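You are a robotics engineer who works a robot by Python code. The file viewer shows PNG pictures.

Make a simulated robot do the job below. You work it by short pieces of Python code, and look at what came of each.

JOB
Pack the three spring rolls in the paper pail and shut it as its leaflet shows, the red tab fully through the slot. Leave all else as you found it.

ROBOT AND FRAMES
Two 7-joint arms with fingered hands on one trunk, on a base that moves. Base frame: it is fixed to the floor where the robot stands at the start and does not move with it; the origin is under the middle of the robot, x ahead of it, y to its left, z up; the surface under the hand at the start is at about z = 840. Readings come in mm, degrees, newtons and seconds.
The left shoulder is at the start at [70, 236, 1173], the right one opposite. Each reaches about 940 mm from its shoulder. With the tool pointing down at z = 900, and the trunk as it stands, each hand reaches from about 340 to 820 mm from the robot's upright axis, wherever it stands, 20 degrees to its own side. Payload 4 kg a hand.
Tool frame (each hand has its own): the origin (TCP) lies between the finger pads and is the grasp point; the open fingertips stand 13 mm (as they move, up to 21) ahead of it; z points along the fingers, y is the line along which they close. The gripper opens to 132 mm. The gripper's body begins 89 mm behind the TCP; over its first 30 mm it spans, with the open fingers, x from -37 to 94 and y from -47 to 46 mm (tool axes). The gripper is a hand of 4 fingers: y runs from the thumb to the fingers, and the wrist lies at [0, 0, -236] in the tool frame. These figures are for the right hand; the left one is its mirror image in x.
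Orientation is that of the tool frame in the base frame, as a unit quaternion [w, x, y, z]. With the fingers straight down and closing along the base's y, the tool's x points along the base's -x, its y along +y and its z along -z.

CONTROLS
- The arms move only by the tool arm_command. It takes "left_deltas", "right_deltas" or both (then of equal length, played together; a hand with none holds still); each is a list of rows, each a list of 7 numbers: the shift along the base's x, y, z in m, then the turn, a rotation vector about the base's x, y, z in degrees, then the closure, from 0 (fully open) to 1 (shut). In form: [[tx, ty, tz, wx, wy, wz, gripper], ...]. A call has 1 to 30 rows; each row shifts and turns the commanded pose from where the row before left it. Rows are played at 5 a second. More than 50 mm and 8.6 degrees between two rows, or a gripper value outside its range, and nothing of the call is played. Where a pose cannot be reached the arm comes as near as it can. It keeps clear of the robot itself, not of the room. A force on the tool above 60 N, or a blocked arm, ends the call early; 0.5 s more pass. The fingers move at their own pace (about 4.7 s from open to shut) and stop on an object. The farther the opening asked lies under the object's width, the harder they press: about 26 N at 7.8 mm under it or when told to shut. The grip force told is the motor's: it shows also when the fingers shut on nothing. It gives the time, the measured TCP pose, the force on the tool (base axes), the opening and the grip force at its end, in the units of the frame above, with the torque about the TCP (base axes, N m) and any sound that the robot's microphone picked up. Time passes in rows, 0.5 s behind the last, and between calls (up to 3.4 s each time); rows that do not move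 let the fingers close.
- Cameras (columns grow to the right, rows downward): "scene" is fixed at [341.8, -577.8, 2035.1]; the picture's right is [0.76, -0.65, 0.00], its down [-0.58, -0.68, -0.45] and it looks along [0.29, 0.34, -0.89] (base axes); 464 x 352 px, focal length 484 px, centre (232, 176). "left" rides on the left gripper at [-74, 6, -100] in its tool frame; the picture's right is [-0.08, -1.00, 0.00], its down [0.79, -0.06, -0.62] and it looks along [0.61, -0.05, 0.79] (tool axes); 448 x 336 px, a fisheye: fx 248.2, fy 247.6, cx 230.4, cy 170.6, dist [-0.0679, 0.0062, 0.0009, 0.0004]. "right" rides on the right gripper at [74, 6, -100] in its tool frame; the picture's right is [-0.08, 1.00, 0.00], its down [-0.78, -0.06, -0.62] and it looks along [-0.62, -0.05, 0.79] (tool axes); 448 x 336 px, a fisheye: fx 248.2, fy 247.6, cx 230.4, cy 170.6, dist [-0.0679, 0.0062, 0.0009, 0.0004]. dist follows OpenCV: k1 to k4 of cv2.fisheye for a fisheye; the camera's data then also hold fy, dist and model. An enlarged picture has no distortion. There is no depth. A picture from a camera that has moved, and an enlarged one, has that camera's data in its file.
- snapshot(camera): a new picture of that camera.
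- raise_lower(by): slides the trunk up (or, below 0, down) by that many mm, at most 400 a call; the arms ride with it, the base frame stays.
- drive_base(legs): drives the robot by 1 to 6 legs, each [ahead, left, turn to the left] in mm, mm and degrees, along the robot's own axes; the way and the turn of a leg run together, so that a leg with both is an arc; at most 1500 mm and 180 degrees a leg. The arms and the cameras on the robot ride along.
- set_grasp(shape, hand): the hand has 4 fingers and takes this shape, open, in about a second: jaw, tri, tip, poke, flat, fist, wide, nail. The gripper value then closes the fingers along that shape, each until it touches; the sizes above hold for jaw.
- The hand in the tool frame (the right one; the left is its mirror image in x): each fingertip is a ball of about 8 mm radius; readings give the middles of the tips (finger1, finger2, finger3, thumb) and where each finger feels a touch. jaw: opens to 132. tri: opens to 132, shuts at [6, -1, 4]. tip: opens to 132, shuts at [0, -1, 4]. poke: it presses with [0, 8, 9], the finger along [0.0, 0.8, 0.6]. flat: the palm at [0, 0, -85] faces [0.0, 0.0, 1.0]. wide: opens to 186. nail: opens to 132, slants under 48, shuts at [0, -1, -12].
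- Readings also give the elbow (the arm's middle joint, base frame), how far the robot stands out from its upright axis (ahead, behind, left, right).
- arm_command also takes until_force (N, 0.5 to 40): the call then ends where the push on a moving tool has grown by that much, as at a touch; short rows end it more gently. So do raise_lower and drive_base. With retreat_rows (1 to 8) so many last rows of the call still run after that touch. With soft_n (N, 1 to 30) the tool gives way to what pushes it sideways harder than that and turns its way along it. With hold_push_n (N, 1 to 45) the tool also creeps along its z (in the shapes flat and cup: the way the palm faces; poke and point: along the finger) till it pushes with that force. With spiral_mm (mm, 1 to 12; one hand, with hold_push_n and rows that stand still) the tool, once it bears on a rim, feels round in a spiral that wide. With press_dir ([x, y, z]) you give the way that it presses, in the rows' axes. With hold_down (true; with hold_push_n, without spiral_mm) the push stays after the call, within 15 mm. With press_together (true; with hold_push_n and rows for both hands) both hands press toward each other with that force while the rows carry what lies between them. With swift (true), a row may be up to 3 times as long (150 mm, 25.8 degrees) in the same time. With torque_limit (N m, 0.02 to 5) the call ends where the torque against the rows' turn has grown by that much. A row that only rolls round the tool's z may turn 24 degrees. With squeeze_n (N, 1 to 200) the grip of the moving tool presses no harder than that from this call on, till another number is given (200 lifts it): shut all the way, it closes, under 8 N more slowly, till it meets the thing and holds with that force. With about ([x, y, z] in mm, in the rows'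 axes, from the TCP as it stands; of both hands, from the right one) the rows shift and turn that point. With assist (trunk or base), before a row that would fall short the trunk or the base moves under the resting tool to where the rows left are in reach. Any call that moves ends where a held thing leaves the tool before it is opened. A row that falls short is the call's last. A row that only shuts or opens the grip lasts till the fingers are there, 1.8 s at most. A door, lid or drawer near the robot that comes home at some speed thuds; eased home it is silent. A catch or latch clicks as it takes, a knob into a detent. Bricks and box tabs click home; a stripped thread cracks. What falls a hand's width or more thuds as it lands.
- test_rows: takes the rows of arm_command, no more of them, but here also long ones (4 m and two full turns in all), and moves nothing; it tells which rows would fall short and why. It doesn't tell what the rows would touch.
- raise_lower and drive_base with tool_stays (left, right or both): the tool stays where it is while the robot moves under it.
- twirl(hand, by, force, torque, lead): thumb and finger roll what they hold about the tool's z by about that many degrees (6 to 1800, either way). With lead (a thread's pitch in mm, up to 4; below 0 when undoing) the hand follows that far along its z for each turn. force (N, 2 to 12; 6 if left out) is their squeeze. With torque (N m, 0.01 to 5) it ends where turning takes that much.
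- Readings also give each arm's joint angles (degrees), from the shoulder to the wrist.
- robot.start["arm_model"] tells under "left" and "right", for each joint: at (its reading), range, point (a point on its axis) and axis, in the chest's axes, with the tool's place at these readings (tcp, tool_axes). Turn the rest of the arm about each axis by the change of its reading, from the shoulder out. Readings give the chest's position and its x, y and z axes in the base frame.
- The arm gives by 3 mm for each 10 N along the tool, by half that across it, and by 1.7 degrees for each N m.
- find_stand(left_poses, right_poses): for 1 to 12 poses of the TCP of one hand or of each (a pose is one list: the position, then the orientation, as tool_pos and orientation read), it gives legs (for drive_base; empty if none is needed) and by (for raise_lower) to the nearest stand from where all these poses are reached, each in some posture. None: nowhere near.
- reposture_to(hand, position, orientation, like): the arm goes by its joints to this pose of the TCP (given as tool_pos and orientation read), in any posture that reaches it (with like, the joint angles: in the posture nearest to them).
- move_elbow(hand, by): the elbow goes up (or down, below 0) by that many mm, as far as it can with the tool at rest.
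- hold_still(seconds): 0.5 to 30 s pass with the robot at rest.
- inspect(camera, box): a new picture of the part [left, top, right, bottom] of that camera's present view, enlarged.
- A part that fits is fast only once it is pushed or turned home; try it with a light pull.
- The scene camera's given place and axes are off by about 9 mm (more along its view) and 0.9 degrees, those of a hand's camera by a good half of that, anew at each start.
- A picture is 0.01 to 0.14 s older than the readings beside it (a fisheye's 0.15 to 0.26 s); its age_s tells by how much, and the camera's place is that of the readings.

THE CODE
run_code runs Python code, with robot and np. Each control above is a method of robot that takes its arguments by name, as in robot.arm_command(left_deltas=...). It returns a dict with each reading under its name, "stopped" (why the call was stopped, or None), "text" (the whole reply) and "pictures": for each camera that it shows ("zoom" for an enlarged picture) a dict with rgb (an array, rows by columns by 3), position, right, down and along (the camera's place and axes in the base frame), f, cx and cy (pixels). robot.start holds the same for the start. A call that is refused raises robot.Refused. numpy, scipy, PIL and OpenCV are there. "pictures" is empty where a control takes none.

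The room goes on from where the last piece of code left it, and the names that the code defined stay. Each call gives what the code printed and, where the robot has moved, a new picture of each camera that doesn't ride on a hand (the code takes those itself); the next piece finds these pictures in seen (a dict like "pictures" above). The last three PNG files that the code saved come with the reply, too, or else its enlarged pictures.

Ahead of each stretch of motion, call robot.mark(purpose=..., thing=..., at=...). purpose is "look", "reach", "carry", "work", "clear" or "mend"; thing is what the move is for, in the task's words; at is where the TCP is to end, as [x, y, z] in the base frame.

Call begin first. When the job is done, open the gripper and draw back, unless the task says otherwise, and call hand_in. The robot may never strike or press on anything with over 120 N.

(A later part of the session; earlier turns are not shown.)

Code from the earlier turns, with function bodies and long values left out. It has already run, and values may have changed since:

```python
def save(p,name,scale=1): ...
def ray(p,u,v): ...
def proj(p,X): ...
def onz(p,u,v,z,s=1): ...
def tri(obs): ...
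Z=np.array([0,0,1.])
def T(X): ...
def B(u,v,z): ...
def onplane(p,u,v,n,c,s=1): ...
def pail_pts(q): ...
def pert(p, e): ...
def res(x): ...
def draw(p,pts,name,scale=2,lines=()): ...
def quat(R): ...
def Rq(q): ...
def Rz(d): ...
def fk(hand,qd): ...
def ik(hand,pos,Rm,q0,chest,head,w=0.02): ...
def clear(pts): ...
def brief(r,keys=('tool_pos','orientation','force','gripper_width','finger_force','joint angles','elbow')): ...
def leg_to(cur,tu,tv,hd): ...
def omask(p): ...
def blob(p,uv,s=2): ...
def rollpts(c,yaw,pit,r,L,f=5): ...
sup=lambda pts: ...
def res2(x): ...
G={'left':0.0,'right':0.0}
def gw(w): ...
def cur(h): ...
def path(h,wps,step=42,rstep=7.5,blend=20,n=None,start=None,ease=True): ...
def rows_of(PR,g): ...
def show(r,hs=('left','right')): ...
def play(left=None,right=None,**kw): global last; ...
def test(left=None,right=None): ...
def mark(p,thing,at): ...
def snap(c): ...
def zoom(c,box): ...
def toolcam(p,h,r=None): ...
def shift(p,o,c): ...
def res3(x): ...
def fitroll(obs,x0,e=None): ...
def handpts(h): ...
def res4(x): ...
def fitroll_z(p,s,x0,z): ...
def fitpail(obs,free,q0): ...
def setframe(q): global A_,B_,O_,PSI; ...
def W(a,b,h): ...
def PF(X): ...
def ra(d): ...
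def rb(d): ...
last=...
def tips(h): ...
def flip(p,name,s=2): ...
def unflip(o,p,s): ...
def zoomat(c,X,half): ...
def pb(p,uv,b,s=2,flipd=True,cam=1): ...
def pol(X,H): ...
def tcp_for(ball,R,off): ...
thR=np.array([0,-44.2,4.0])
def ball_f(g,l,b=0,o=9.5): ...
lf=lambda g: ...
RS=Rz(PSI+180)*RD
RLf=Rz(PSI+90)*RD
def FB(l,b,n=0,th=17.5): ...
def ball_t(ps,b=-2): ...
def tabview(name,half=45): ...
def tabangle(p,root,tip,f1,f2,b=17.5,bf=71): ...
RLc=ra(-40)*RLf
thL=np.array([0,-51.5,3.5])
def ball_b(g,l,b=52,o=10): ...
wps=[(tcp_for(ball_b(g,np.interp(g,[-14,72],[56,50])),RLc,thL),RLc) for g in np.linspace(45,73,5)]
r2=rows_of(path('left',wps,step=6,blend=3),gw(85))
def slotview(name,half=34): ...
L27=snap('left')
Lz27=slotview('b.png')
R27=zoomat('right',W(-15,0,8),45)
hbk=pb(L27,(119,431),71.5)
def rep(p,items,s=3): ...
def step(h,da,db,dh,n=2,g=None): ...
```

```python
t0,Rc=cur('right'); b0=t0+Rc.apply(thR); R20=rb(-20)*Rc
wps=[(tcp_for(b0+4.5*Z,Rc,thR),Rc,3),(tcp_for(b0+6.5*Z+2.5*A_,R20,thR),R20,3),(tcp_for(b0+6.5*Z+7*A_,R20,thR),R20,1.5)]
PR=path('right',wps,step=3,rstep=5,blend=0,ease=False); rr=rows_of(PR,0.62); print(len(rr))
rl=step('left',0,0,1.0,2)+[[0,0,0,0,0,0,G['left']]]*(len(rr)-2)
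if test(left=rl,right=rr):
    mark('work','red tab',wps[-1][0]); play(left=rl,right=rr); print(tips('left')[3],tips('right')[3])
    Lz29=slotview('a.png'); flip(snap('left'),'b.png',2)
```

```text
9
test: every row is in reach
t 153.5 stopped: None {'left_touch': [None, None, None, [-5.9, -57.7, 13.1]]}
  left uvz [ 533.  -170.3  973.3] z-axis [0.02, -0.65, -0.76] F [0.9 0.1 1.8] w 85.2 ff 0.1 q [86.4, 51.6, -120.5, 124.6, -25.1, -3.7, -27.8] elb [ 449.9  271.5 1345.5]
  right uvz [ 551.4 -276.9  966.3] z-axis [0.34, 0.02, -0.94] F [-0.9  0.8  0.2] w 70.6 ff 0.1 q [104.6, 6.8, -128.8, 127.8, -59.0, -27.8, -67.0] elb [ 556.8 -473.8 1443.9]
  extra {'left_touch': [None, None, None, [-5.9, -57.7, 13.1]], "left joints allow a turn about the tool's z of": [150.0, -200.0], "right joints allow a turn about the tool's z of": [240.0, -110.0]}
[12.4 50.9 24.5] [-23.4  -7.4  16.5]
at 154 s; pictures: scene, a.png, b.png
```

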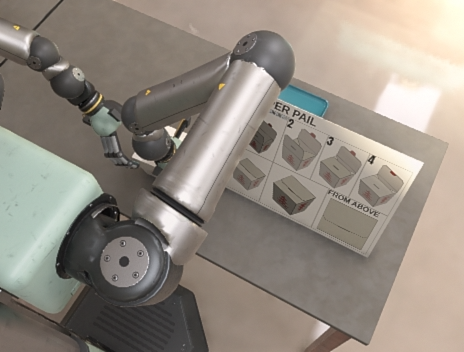

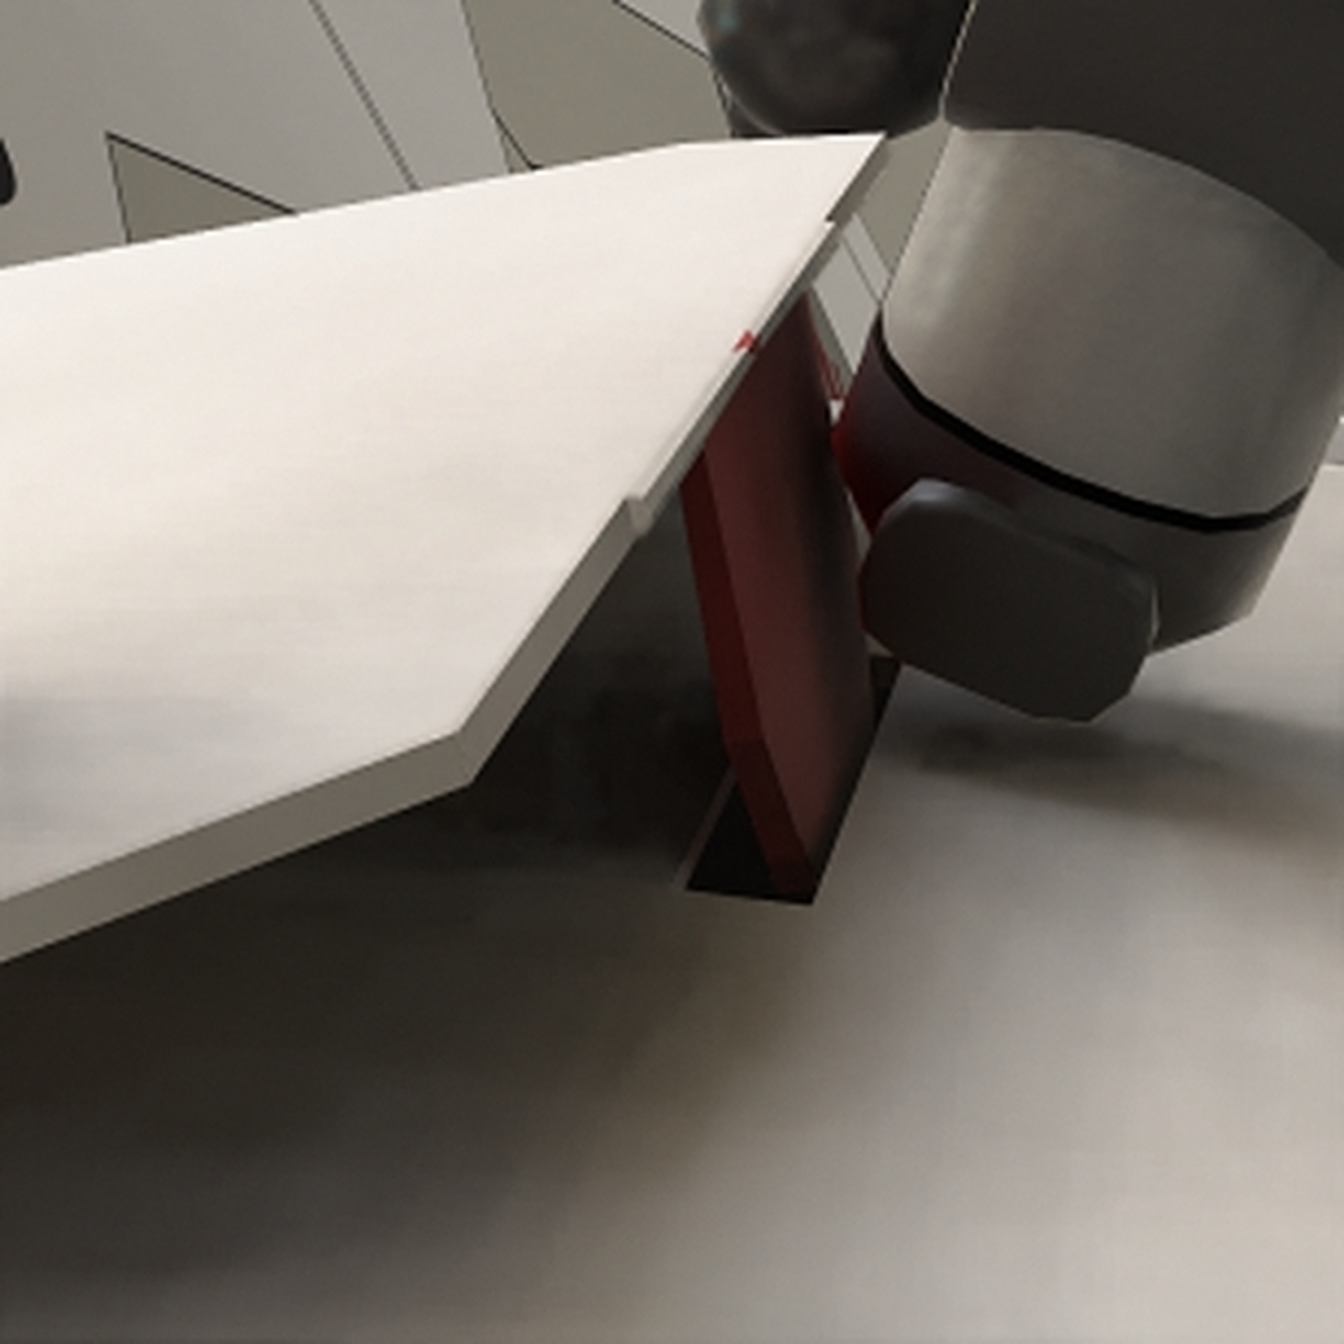

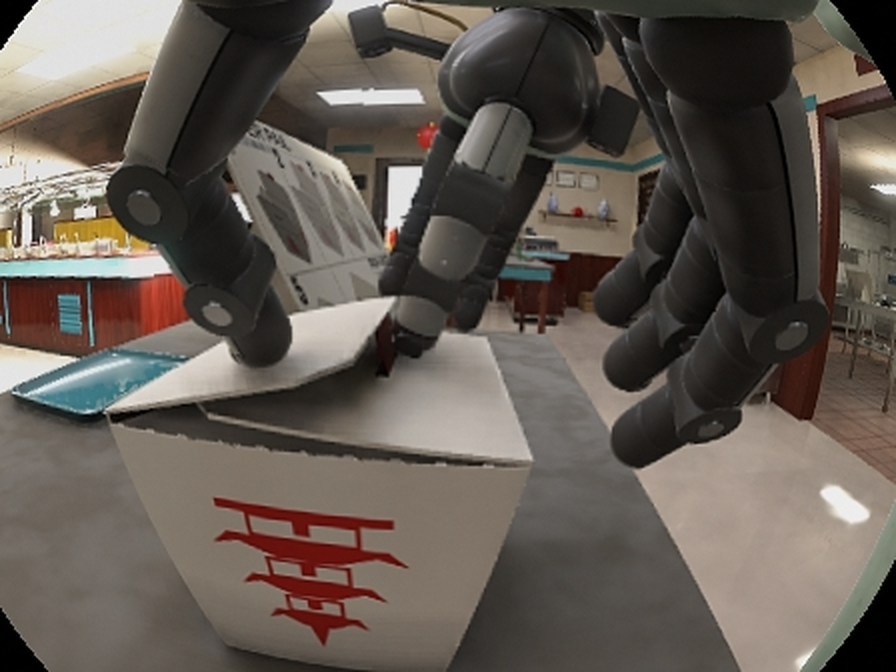

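```python
rl=step('left',-1.5,0,-6,4)
rr=[[0,0,0,0,0,0,0.62]]*2+step('right',-6,0,3,2)
mark('work','red tab',np.array(last['left_tool_pos'])-1.5*A_-6*Z)
play(left=rl,right=rr,until_force=5); print(tips('left')[3],tips('right')[3])
Lz30=slotview('a.png'); flip(snap('left'),'b.png',2)
```

```text
t 154.7 stopped: None {'left_touch': [None, None, None, [-4.8, -57.9, 14.7]]}
  left uvz [ 530.7 -169.3  966.2] z-axis [0.02, -0.65, -0.76] F [ 0.6 -0.2  2.6] w 85.2 ff 0.1 q [85.5, 51.5, -120.7, 124.2, -24.5, -4.1, -28.5] elb [ 450.3  270.2 1340.2]
  right uvz [ 544.  -277.2  970.4] z-axis [0.34, 0.02, -0.94] F [ 0.1 -1.1  0.2] w 70.8 ff 0.1 q [104.9, 6.4, -128.5, 128.9, -59.8, -28.0, -65.4] elb [ 553.3 -470.4 1444.6]
  extra {'left_touch': [None, None, None, [-4.8, -57.9, 14.7]], "left joints allow a turn about the tool's z of": [150.0, -200.0], "right joints allow a turn about the tool's z of": [240.0, -110.0]}
[10.2 52.9 16.7] [-30.8  -8.3  21. ]
at 155 s; pictures: scene, a.png, b.png
```

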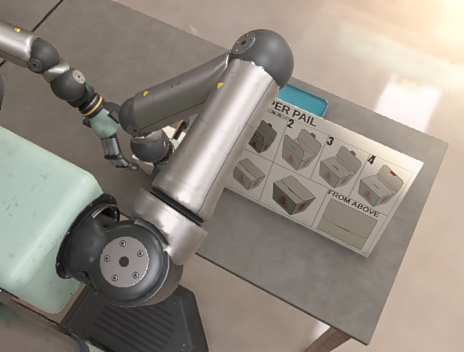

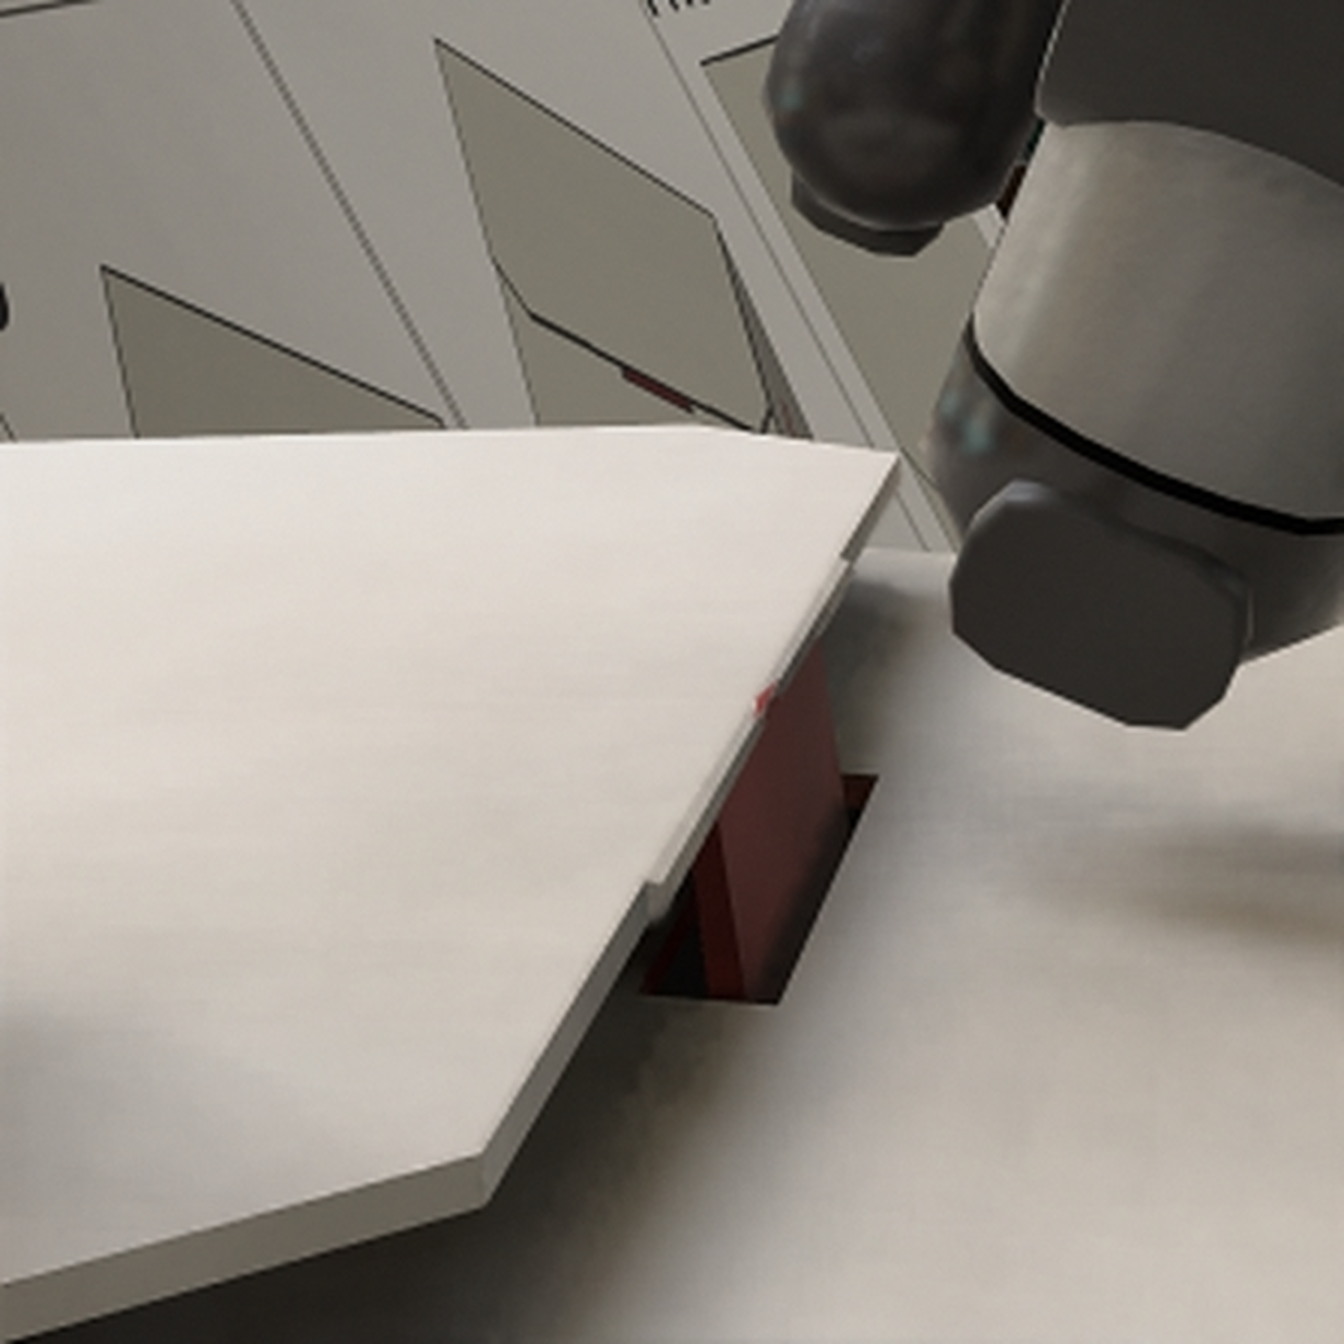

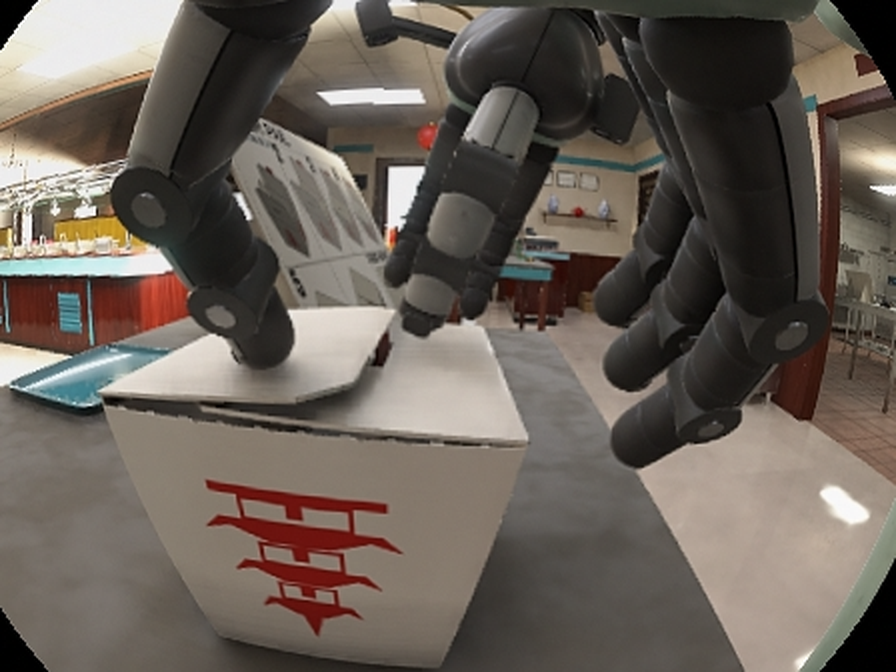

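```python
Rc=cur('right')[1]
wps=[(tcp_for(W(-26,-8,28),Rc,thR),Rc),(tcp_for(W(-8,-7.5,28),Rc,thR),Rc),(tcp_for(W(-7,-7.5,9),Rc,thR),Rc,2.5)]
rr=rows_of(path('right',wps,step=5,blend=2,ease=False),0.62)
if test(right=rr):
    mark('work','red tab',wps[-1][0]); play(right=rr,until_force=7); print(tips('left')[3],tips('right')[3]); print(last['text'])
    Lz31=slotview('a.png'); flip(snap('left'),'b.png',2)
```

```text
test: every row is in reach
t 157.8 stopped: stopped in row 13 (right hand): the force on the tool changed by as much as was asked; the commanded pose now lies on the row's line, as far along as the tool got {'right_touch': [None, None, None, [-5.8, -50.2, 13.7]], 'heard': 'click'}
  right uvz [ 567.2 -275.7  963.5] z-axis [0.35, 0.02, -0.94] F [-0.1 -0.5  2. ] w 71.1 ff 0.1 q [104.1, 8.0, -128.8, 125.2, -57.8, -27.5, -70.5] elb [ 552.5 -481.3 1440. ]
  extra {'right_touch': [None, None, None, [-5.8, -50.2, 13.7]], "right joints allow a turn about the tool's z of": [250.0, -110.0], 'heard': 'click', 'stopped in row 13 (right hand)': "the force on the tool changed by as much as was asked; the commanded pose now lies on the row's line, as far along as the tool got"}
[10.1 52.8 16.1] [-6.9 -7.1 14.5]
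time: 157.8
left_tool_pos: [556.0, 32.5, 965.8]
left_orientation: [0.191, 0.782, -0.52, 0.287]
left_force: [0.0, 0.4, 0.4]
left_ft_torque: [-0.02, 0.0, -0.01]
left_gripper_width: 85.6
left_finger_force: 0.1
left_shape: jaw
left_fingertips: [[-23.5, 49.6, 5.1], [0.2, 51.1, 5.1], [22.7, 49.8, 6.9], [-0.4, -51.8, 3.9]]
left_joint angles: [85.4, 51.4, -120.7, 124.1, -24.5, -4.0, -28.4]
left_elbow: [326.4, 417.6, 1337.9]
right_tool_pos: [628.4, -53.6, 963.5]
right_orientation: [-0.041, 0.965, 0.195, 0.171]
right_force: [0.1, -0.5, 2.0]
right_ft_torque: [0.1, 0.03, -0.03]
right_gripper_width: 71.1
right_finger_force: 0.1
right_shape: wide
right_fingertips: [[23.4, 43.1, 4.9], [0.2, 42.8, 4.6], [-23.2, 43.9, 6.0], [0.5, -45.2, 3.5]]
right_touch: [-, -, -, [-5.8, -50.2, 13.7]]
right_joint angles: [104.1, 8.0, -128.8, 125.2, -57.8, -27.5, -70.5]
right_elbow: [688.5, -250.7, 1440.0]
right joints allow a turn about the tool's z of: [250.0, -110.0]
trunk travel left (down, up): [-855.0, 85.0]
robot x, y, heading: [213.5, -151.1, 20.9]
stands out: [485.0, 288.0, 569.0, 340.0]
chest position: [216.7, -149.6, 1374.1]
chest axes: [[0.9339, 0.3575, -0.0032], [-0.3575, 0.9339, -0.001], [0.0026, 0.002, 1.0]]
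heard: click
stopped in row 13 (right hand): the force on the tool changed by as much as was asked; the commanded pose now lies on the row's line, as far along as the tool got
at 158 s; pictures: scene, a.png, b.png
```

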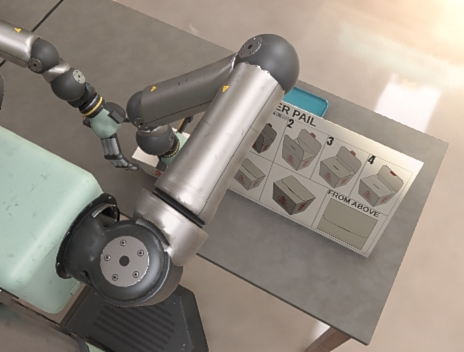

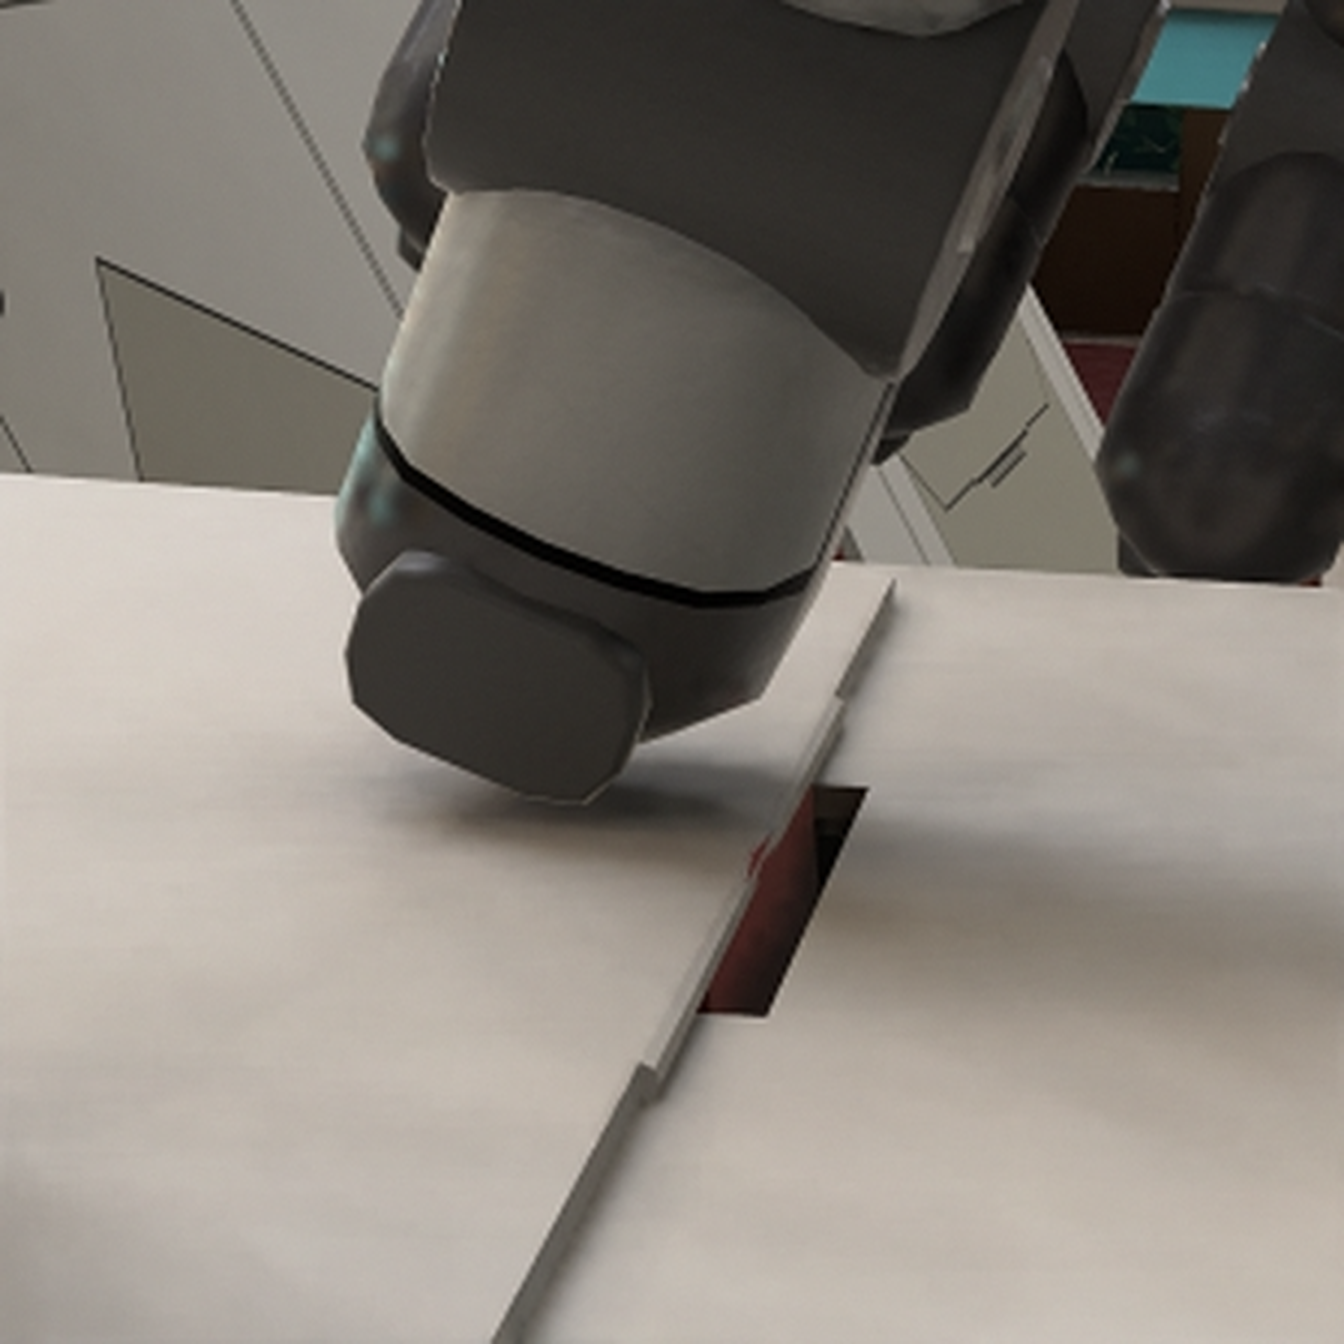

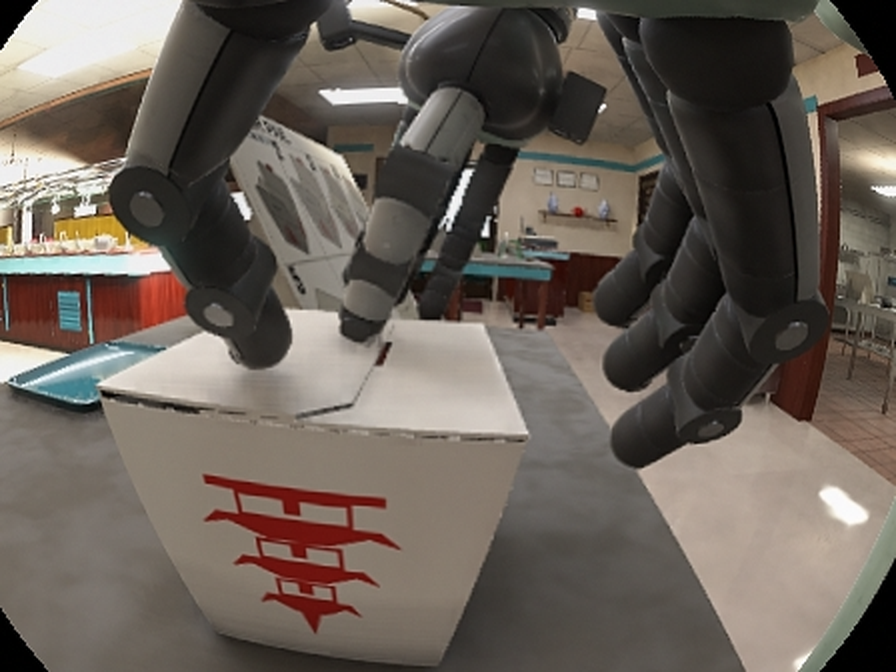

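```python
t0,Rc=cur('right'); tgt=t0+150*Z-70*A_-30*B_
rr=rows_of(path('right',[(t0+14*Z,Rc,6),(tgt,rb(-5)*RS)],step=30,blend=10),0.62)
if test(right=rr):
    mark('clear','paper pail',tgt); play(right=rr); print(last.get('left_touch'),last['left_force'])
    Lz32=slotview('a.png'); flip(snap('left'),'b.png',2); save(snap('right'),'c.png',2)
```

```text
test: every row is in reach
t 160.2 stopped: None {}
  right uvz [ 497.  -308.6 1113.1] z-axis [0.09, -0.01, -1.0] F [0.  0.6 0.5] w 70.0 ff 0.0 q [124.4, 22.5, -113.4, 139.5, -62.7, 9.3, -68.5] elb [ 494.8 -561.3 1551.9]
  extra {"right joints allow a turn about the tool's z of": [240.0, -100.0]}
None [-0.8, 0.0, -0.7]
at 160 s; pictures: scene, a.png, b.png, c.png
```

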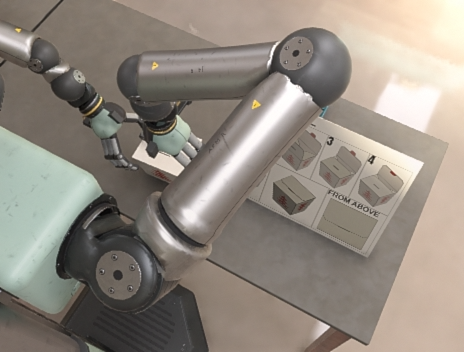

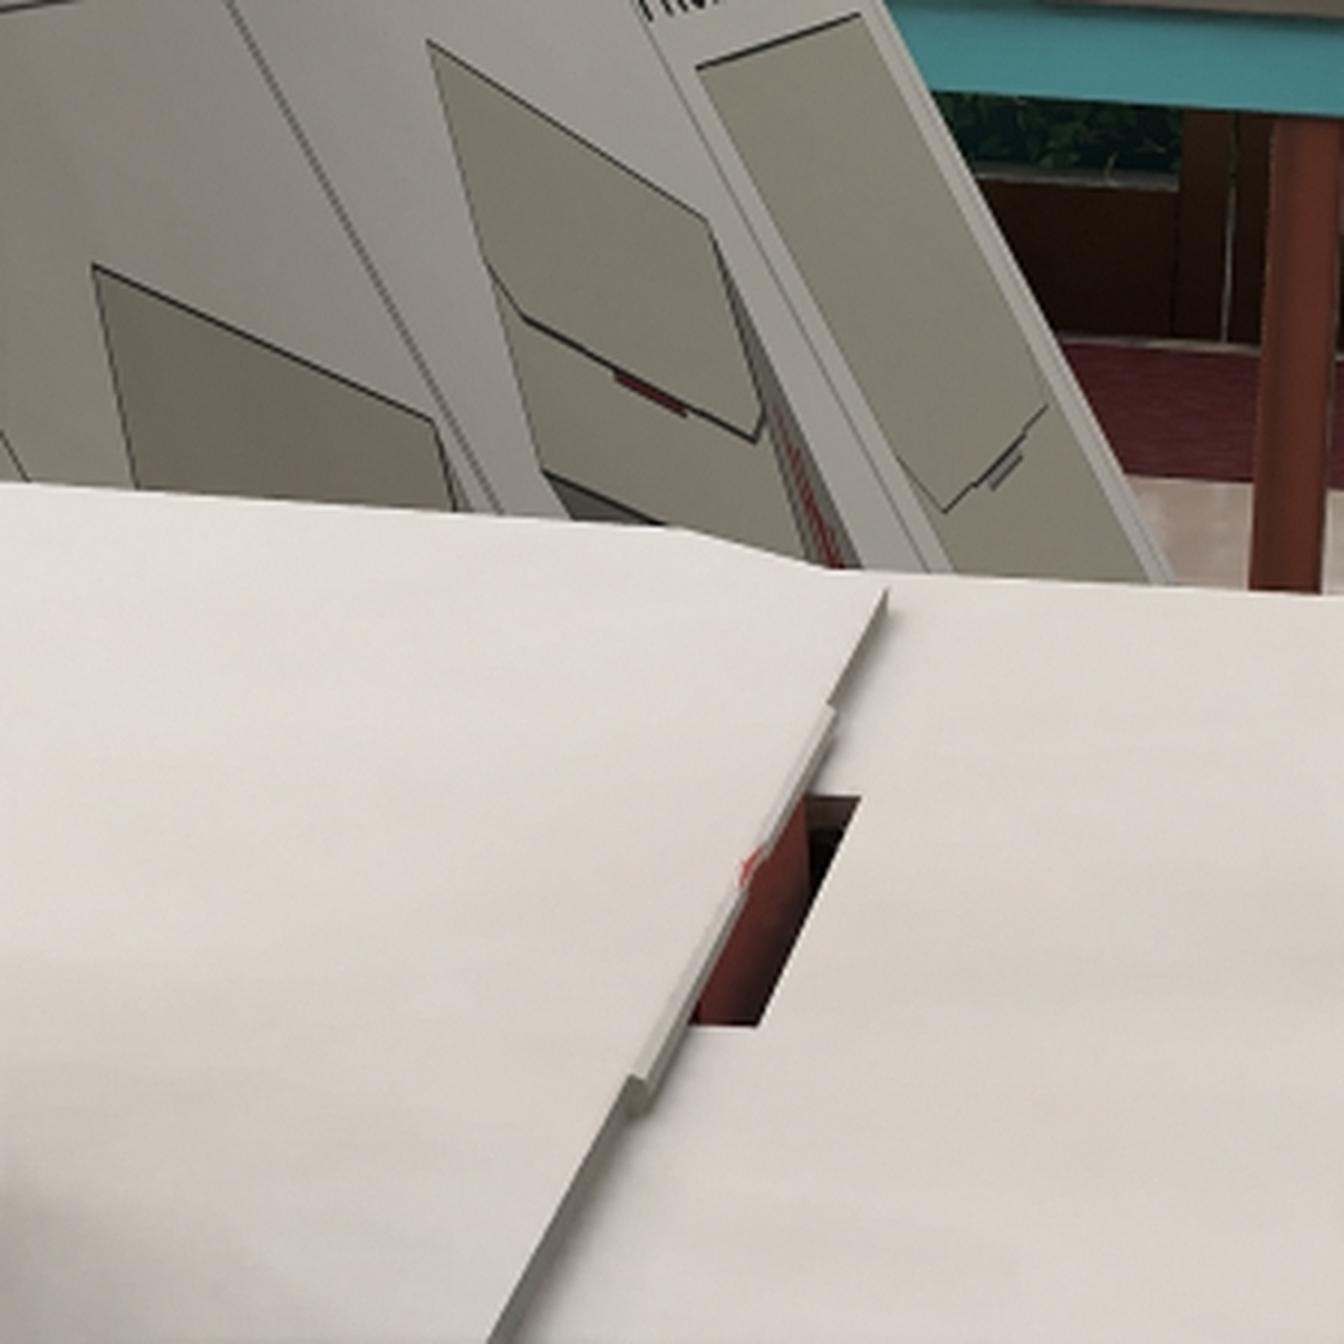

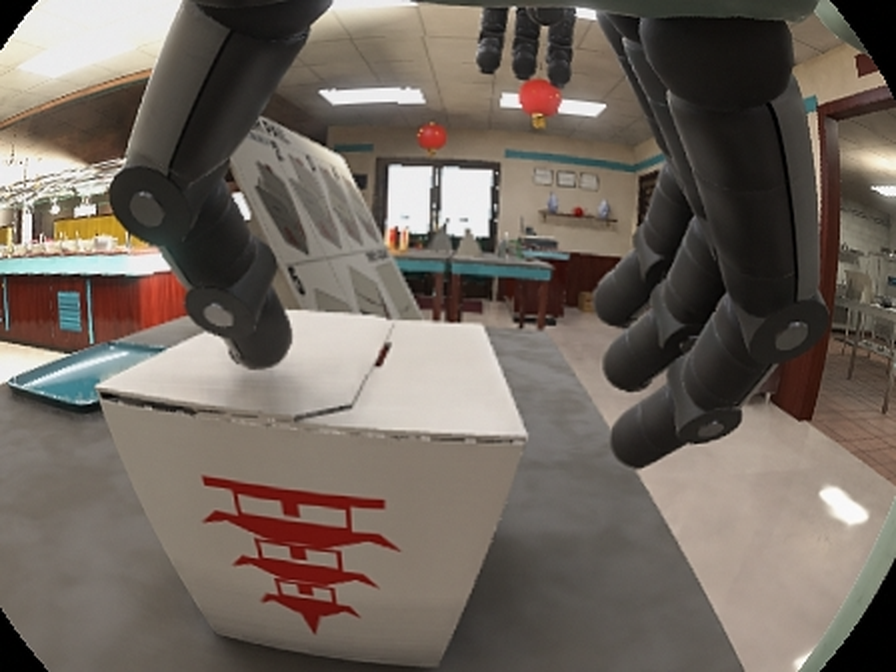

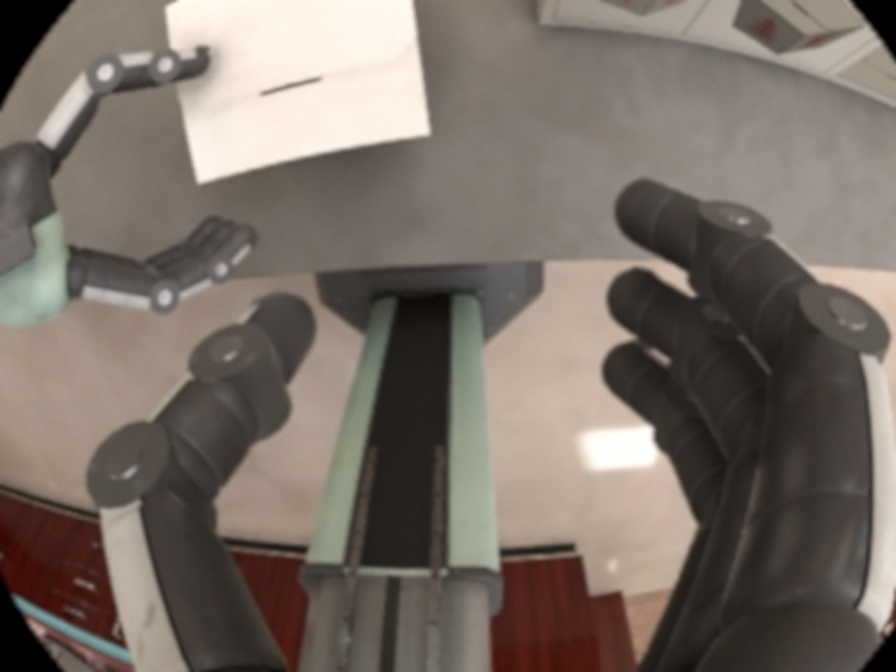

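```python
t0,Rc=cur('left'); tgt=t0+115*Z+120*B_+10*A_
rl=rows_of(path('left',[(t0+15*Z+5*B_,Rc,8),(tgt,ra(-25)*RLf)],step=28,blend=10),0.0)
rr=[[0,0,0,0,0,0,0.0]]*len(rl)
if test(left=rl,right=rr):
    mark('clear','paper pail',tgt); play(left=rl,right=rr)
    Lf=zoomat('left',W(0,20,-30),85); flip(Lf,'a.png',2); flip(snap('left'),'b.png',2); save(snap('scene'),'c.png',2)
```

```text
test: every row is in reach
t 162.7 stopped: None {}
  left uvz [ 537.2  -50.3 1081.7] z-axis [0.01, -0.42, -0.91] F [-0.2 -0.6  0.5] w 132.0 ff 0.0 q [110.1, 64.8, -116.3, 133.8, -54.8, 9.2, -18.9] elb [ 386.   318.6 1424.2]
  right uvz [ 497.6 -308.3 1112.1] z-axis [0.09, -0.01, -1.0] F [-0.7 -0.2  1. ] w 185.4 ff 0.0 q [123.9, 22.4, -113.7, 139.2, -62.7, 8.8, -68.7] elb [ 494.6 -562.4 1553.9]
  extra {"left joints allow a turn about the tool's z of": [150.0, -190.0], "right joints allow a turn about the tool's z of": [240.0, -100.0]}
at 163 s; pictures: scene, a.png, b.png, c.png
```

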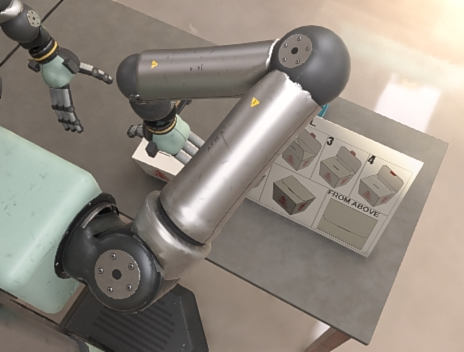

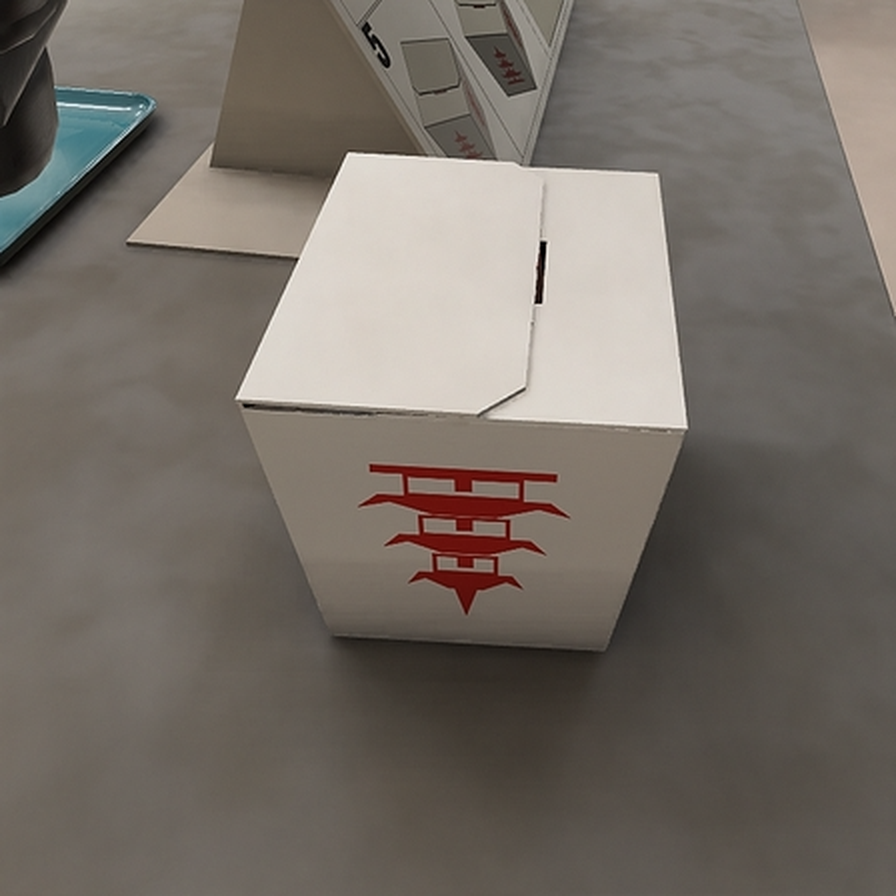

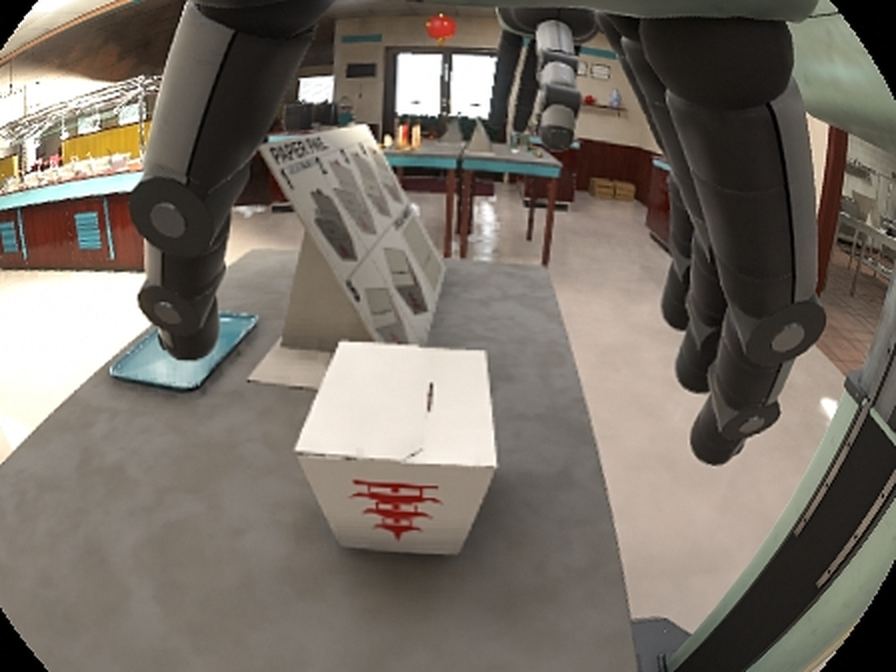

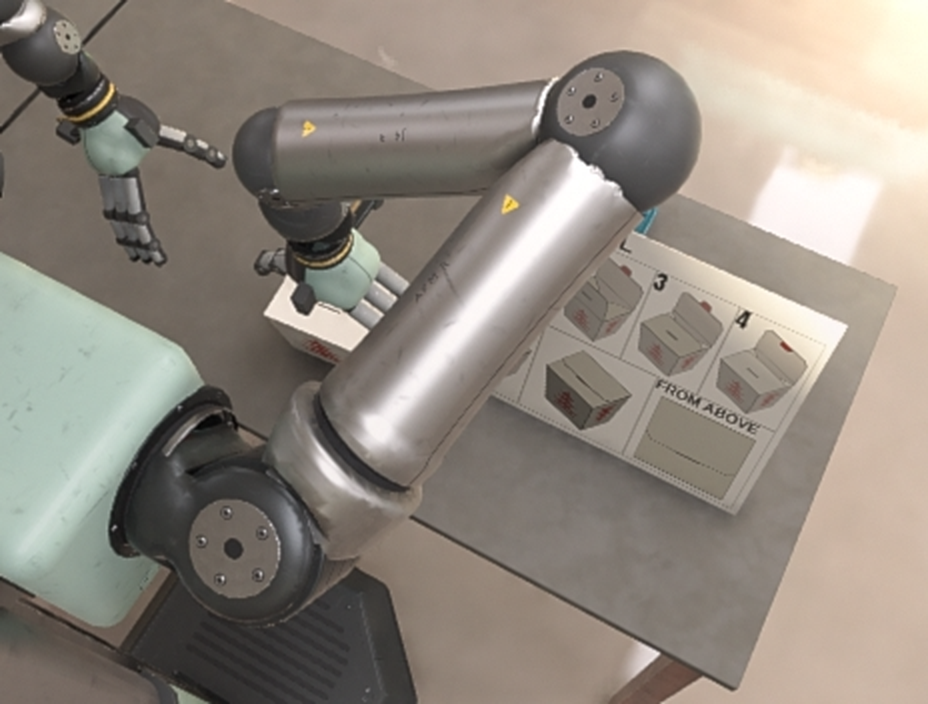

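Request:
hand_in()

```text
Handed in.
```

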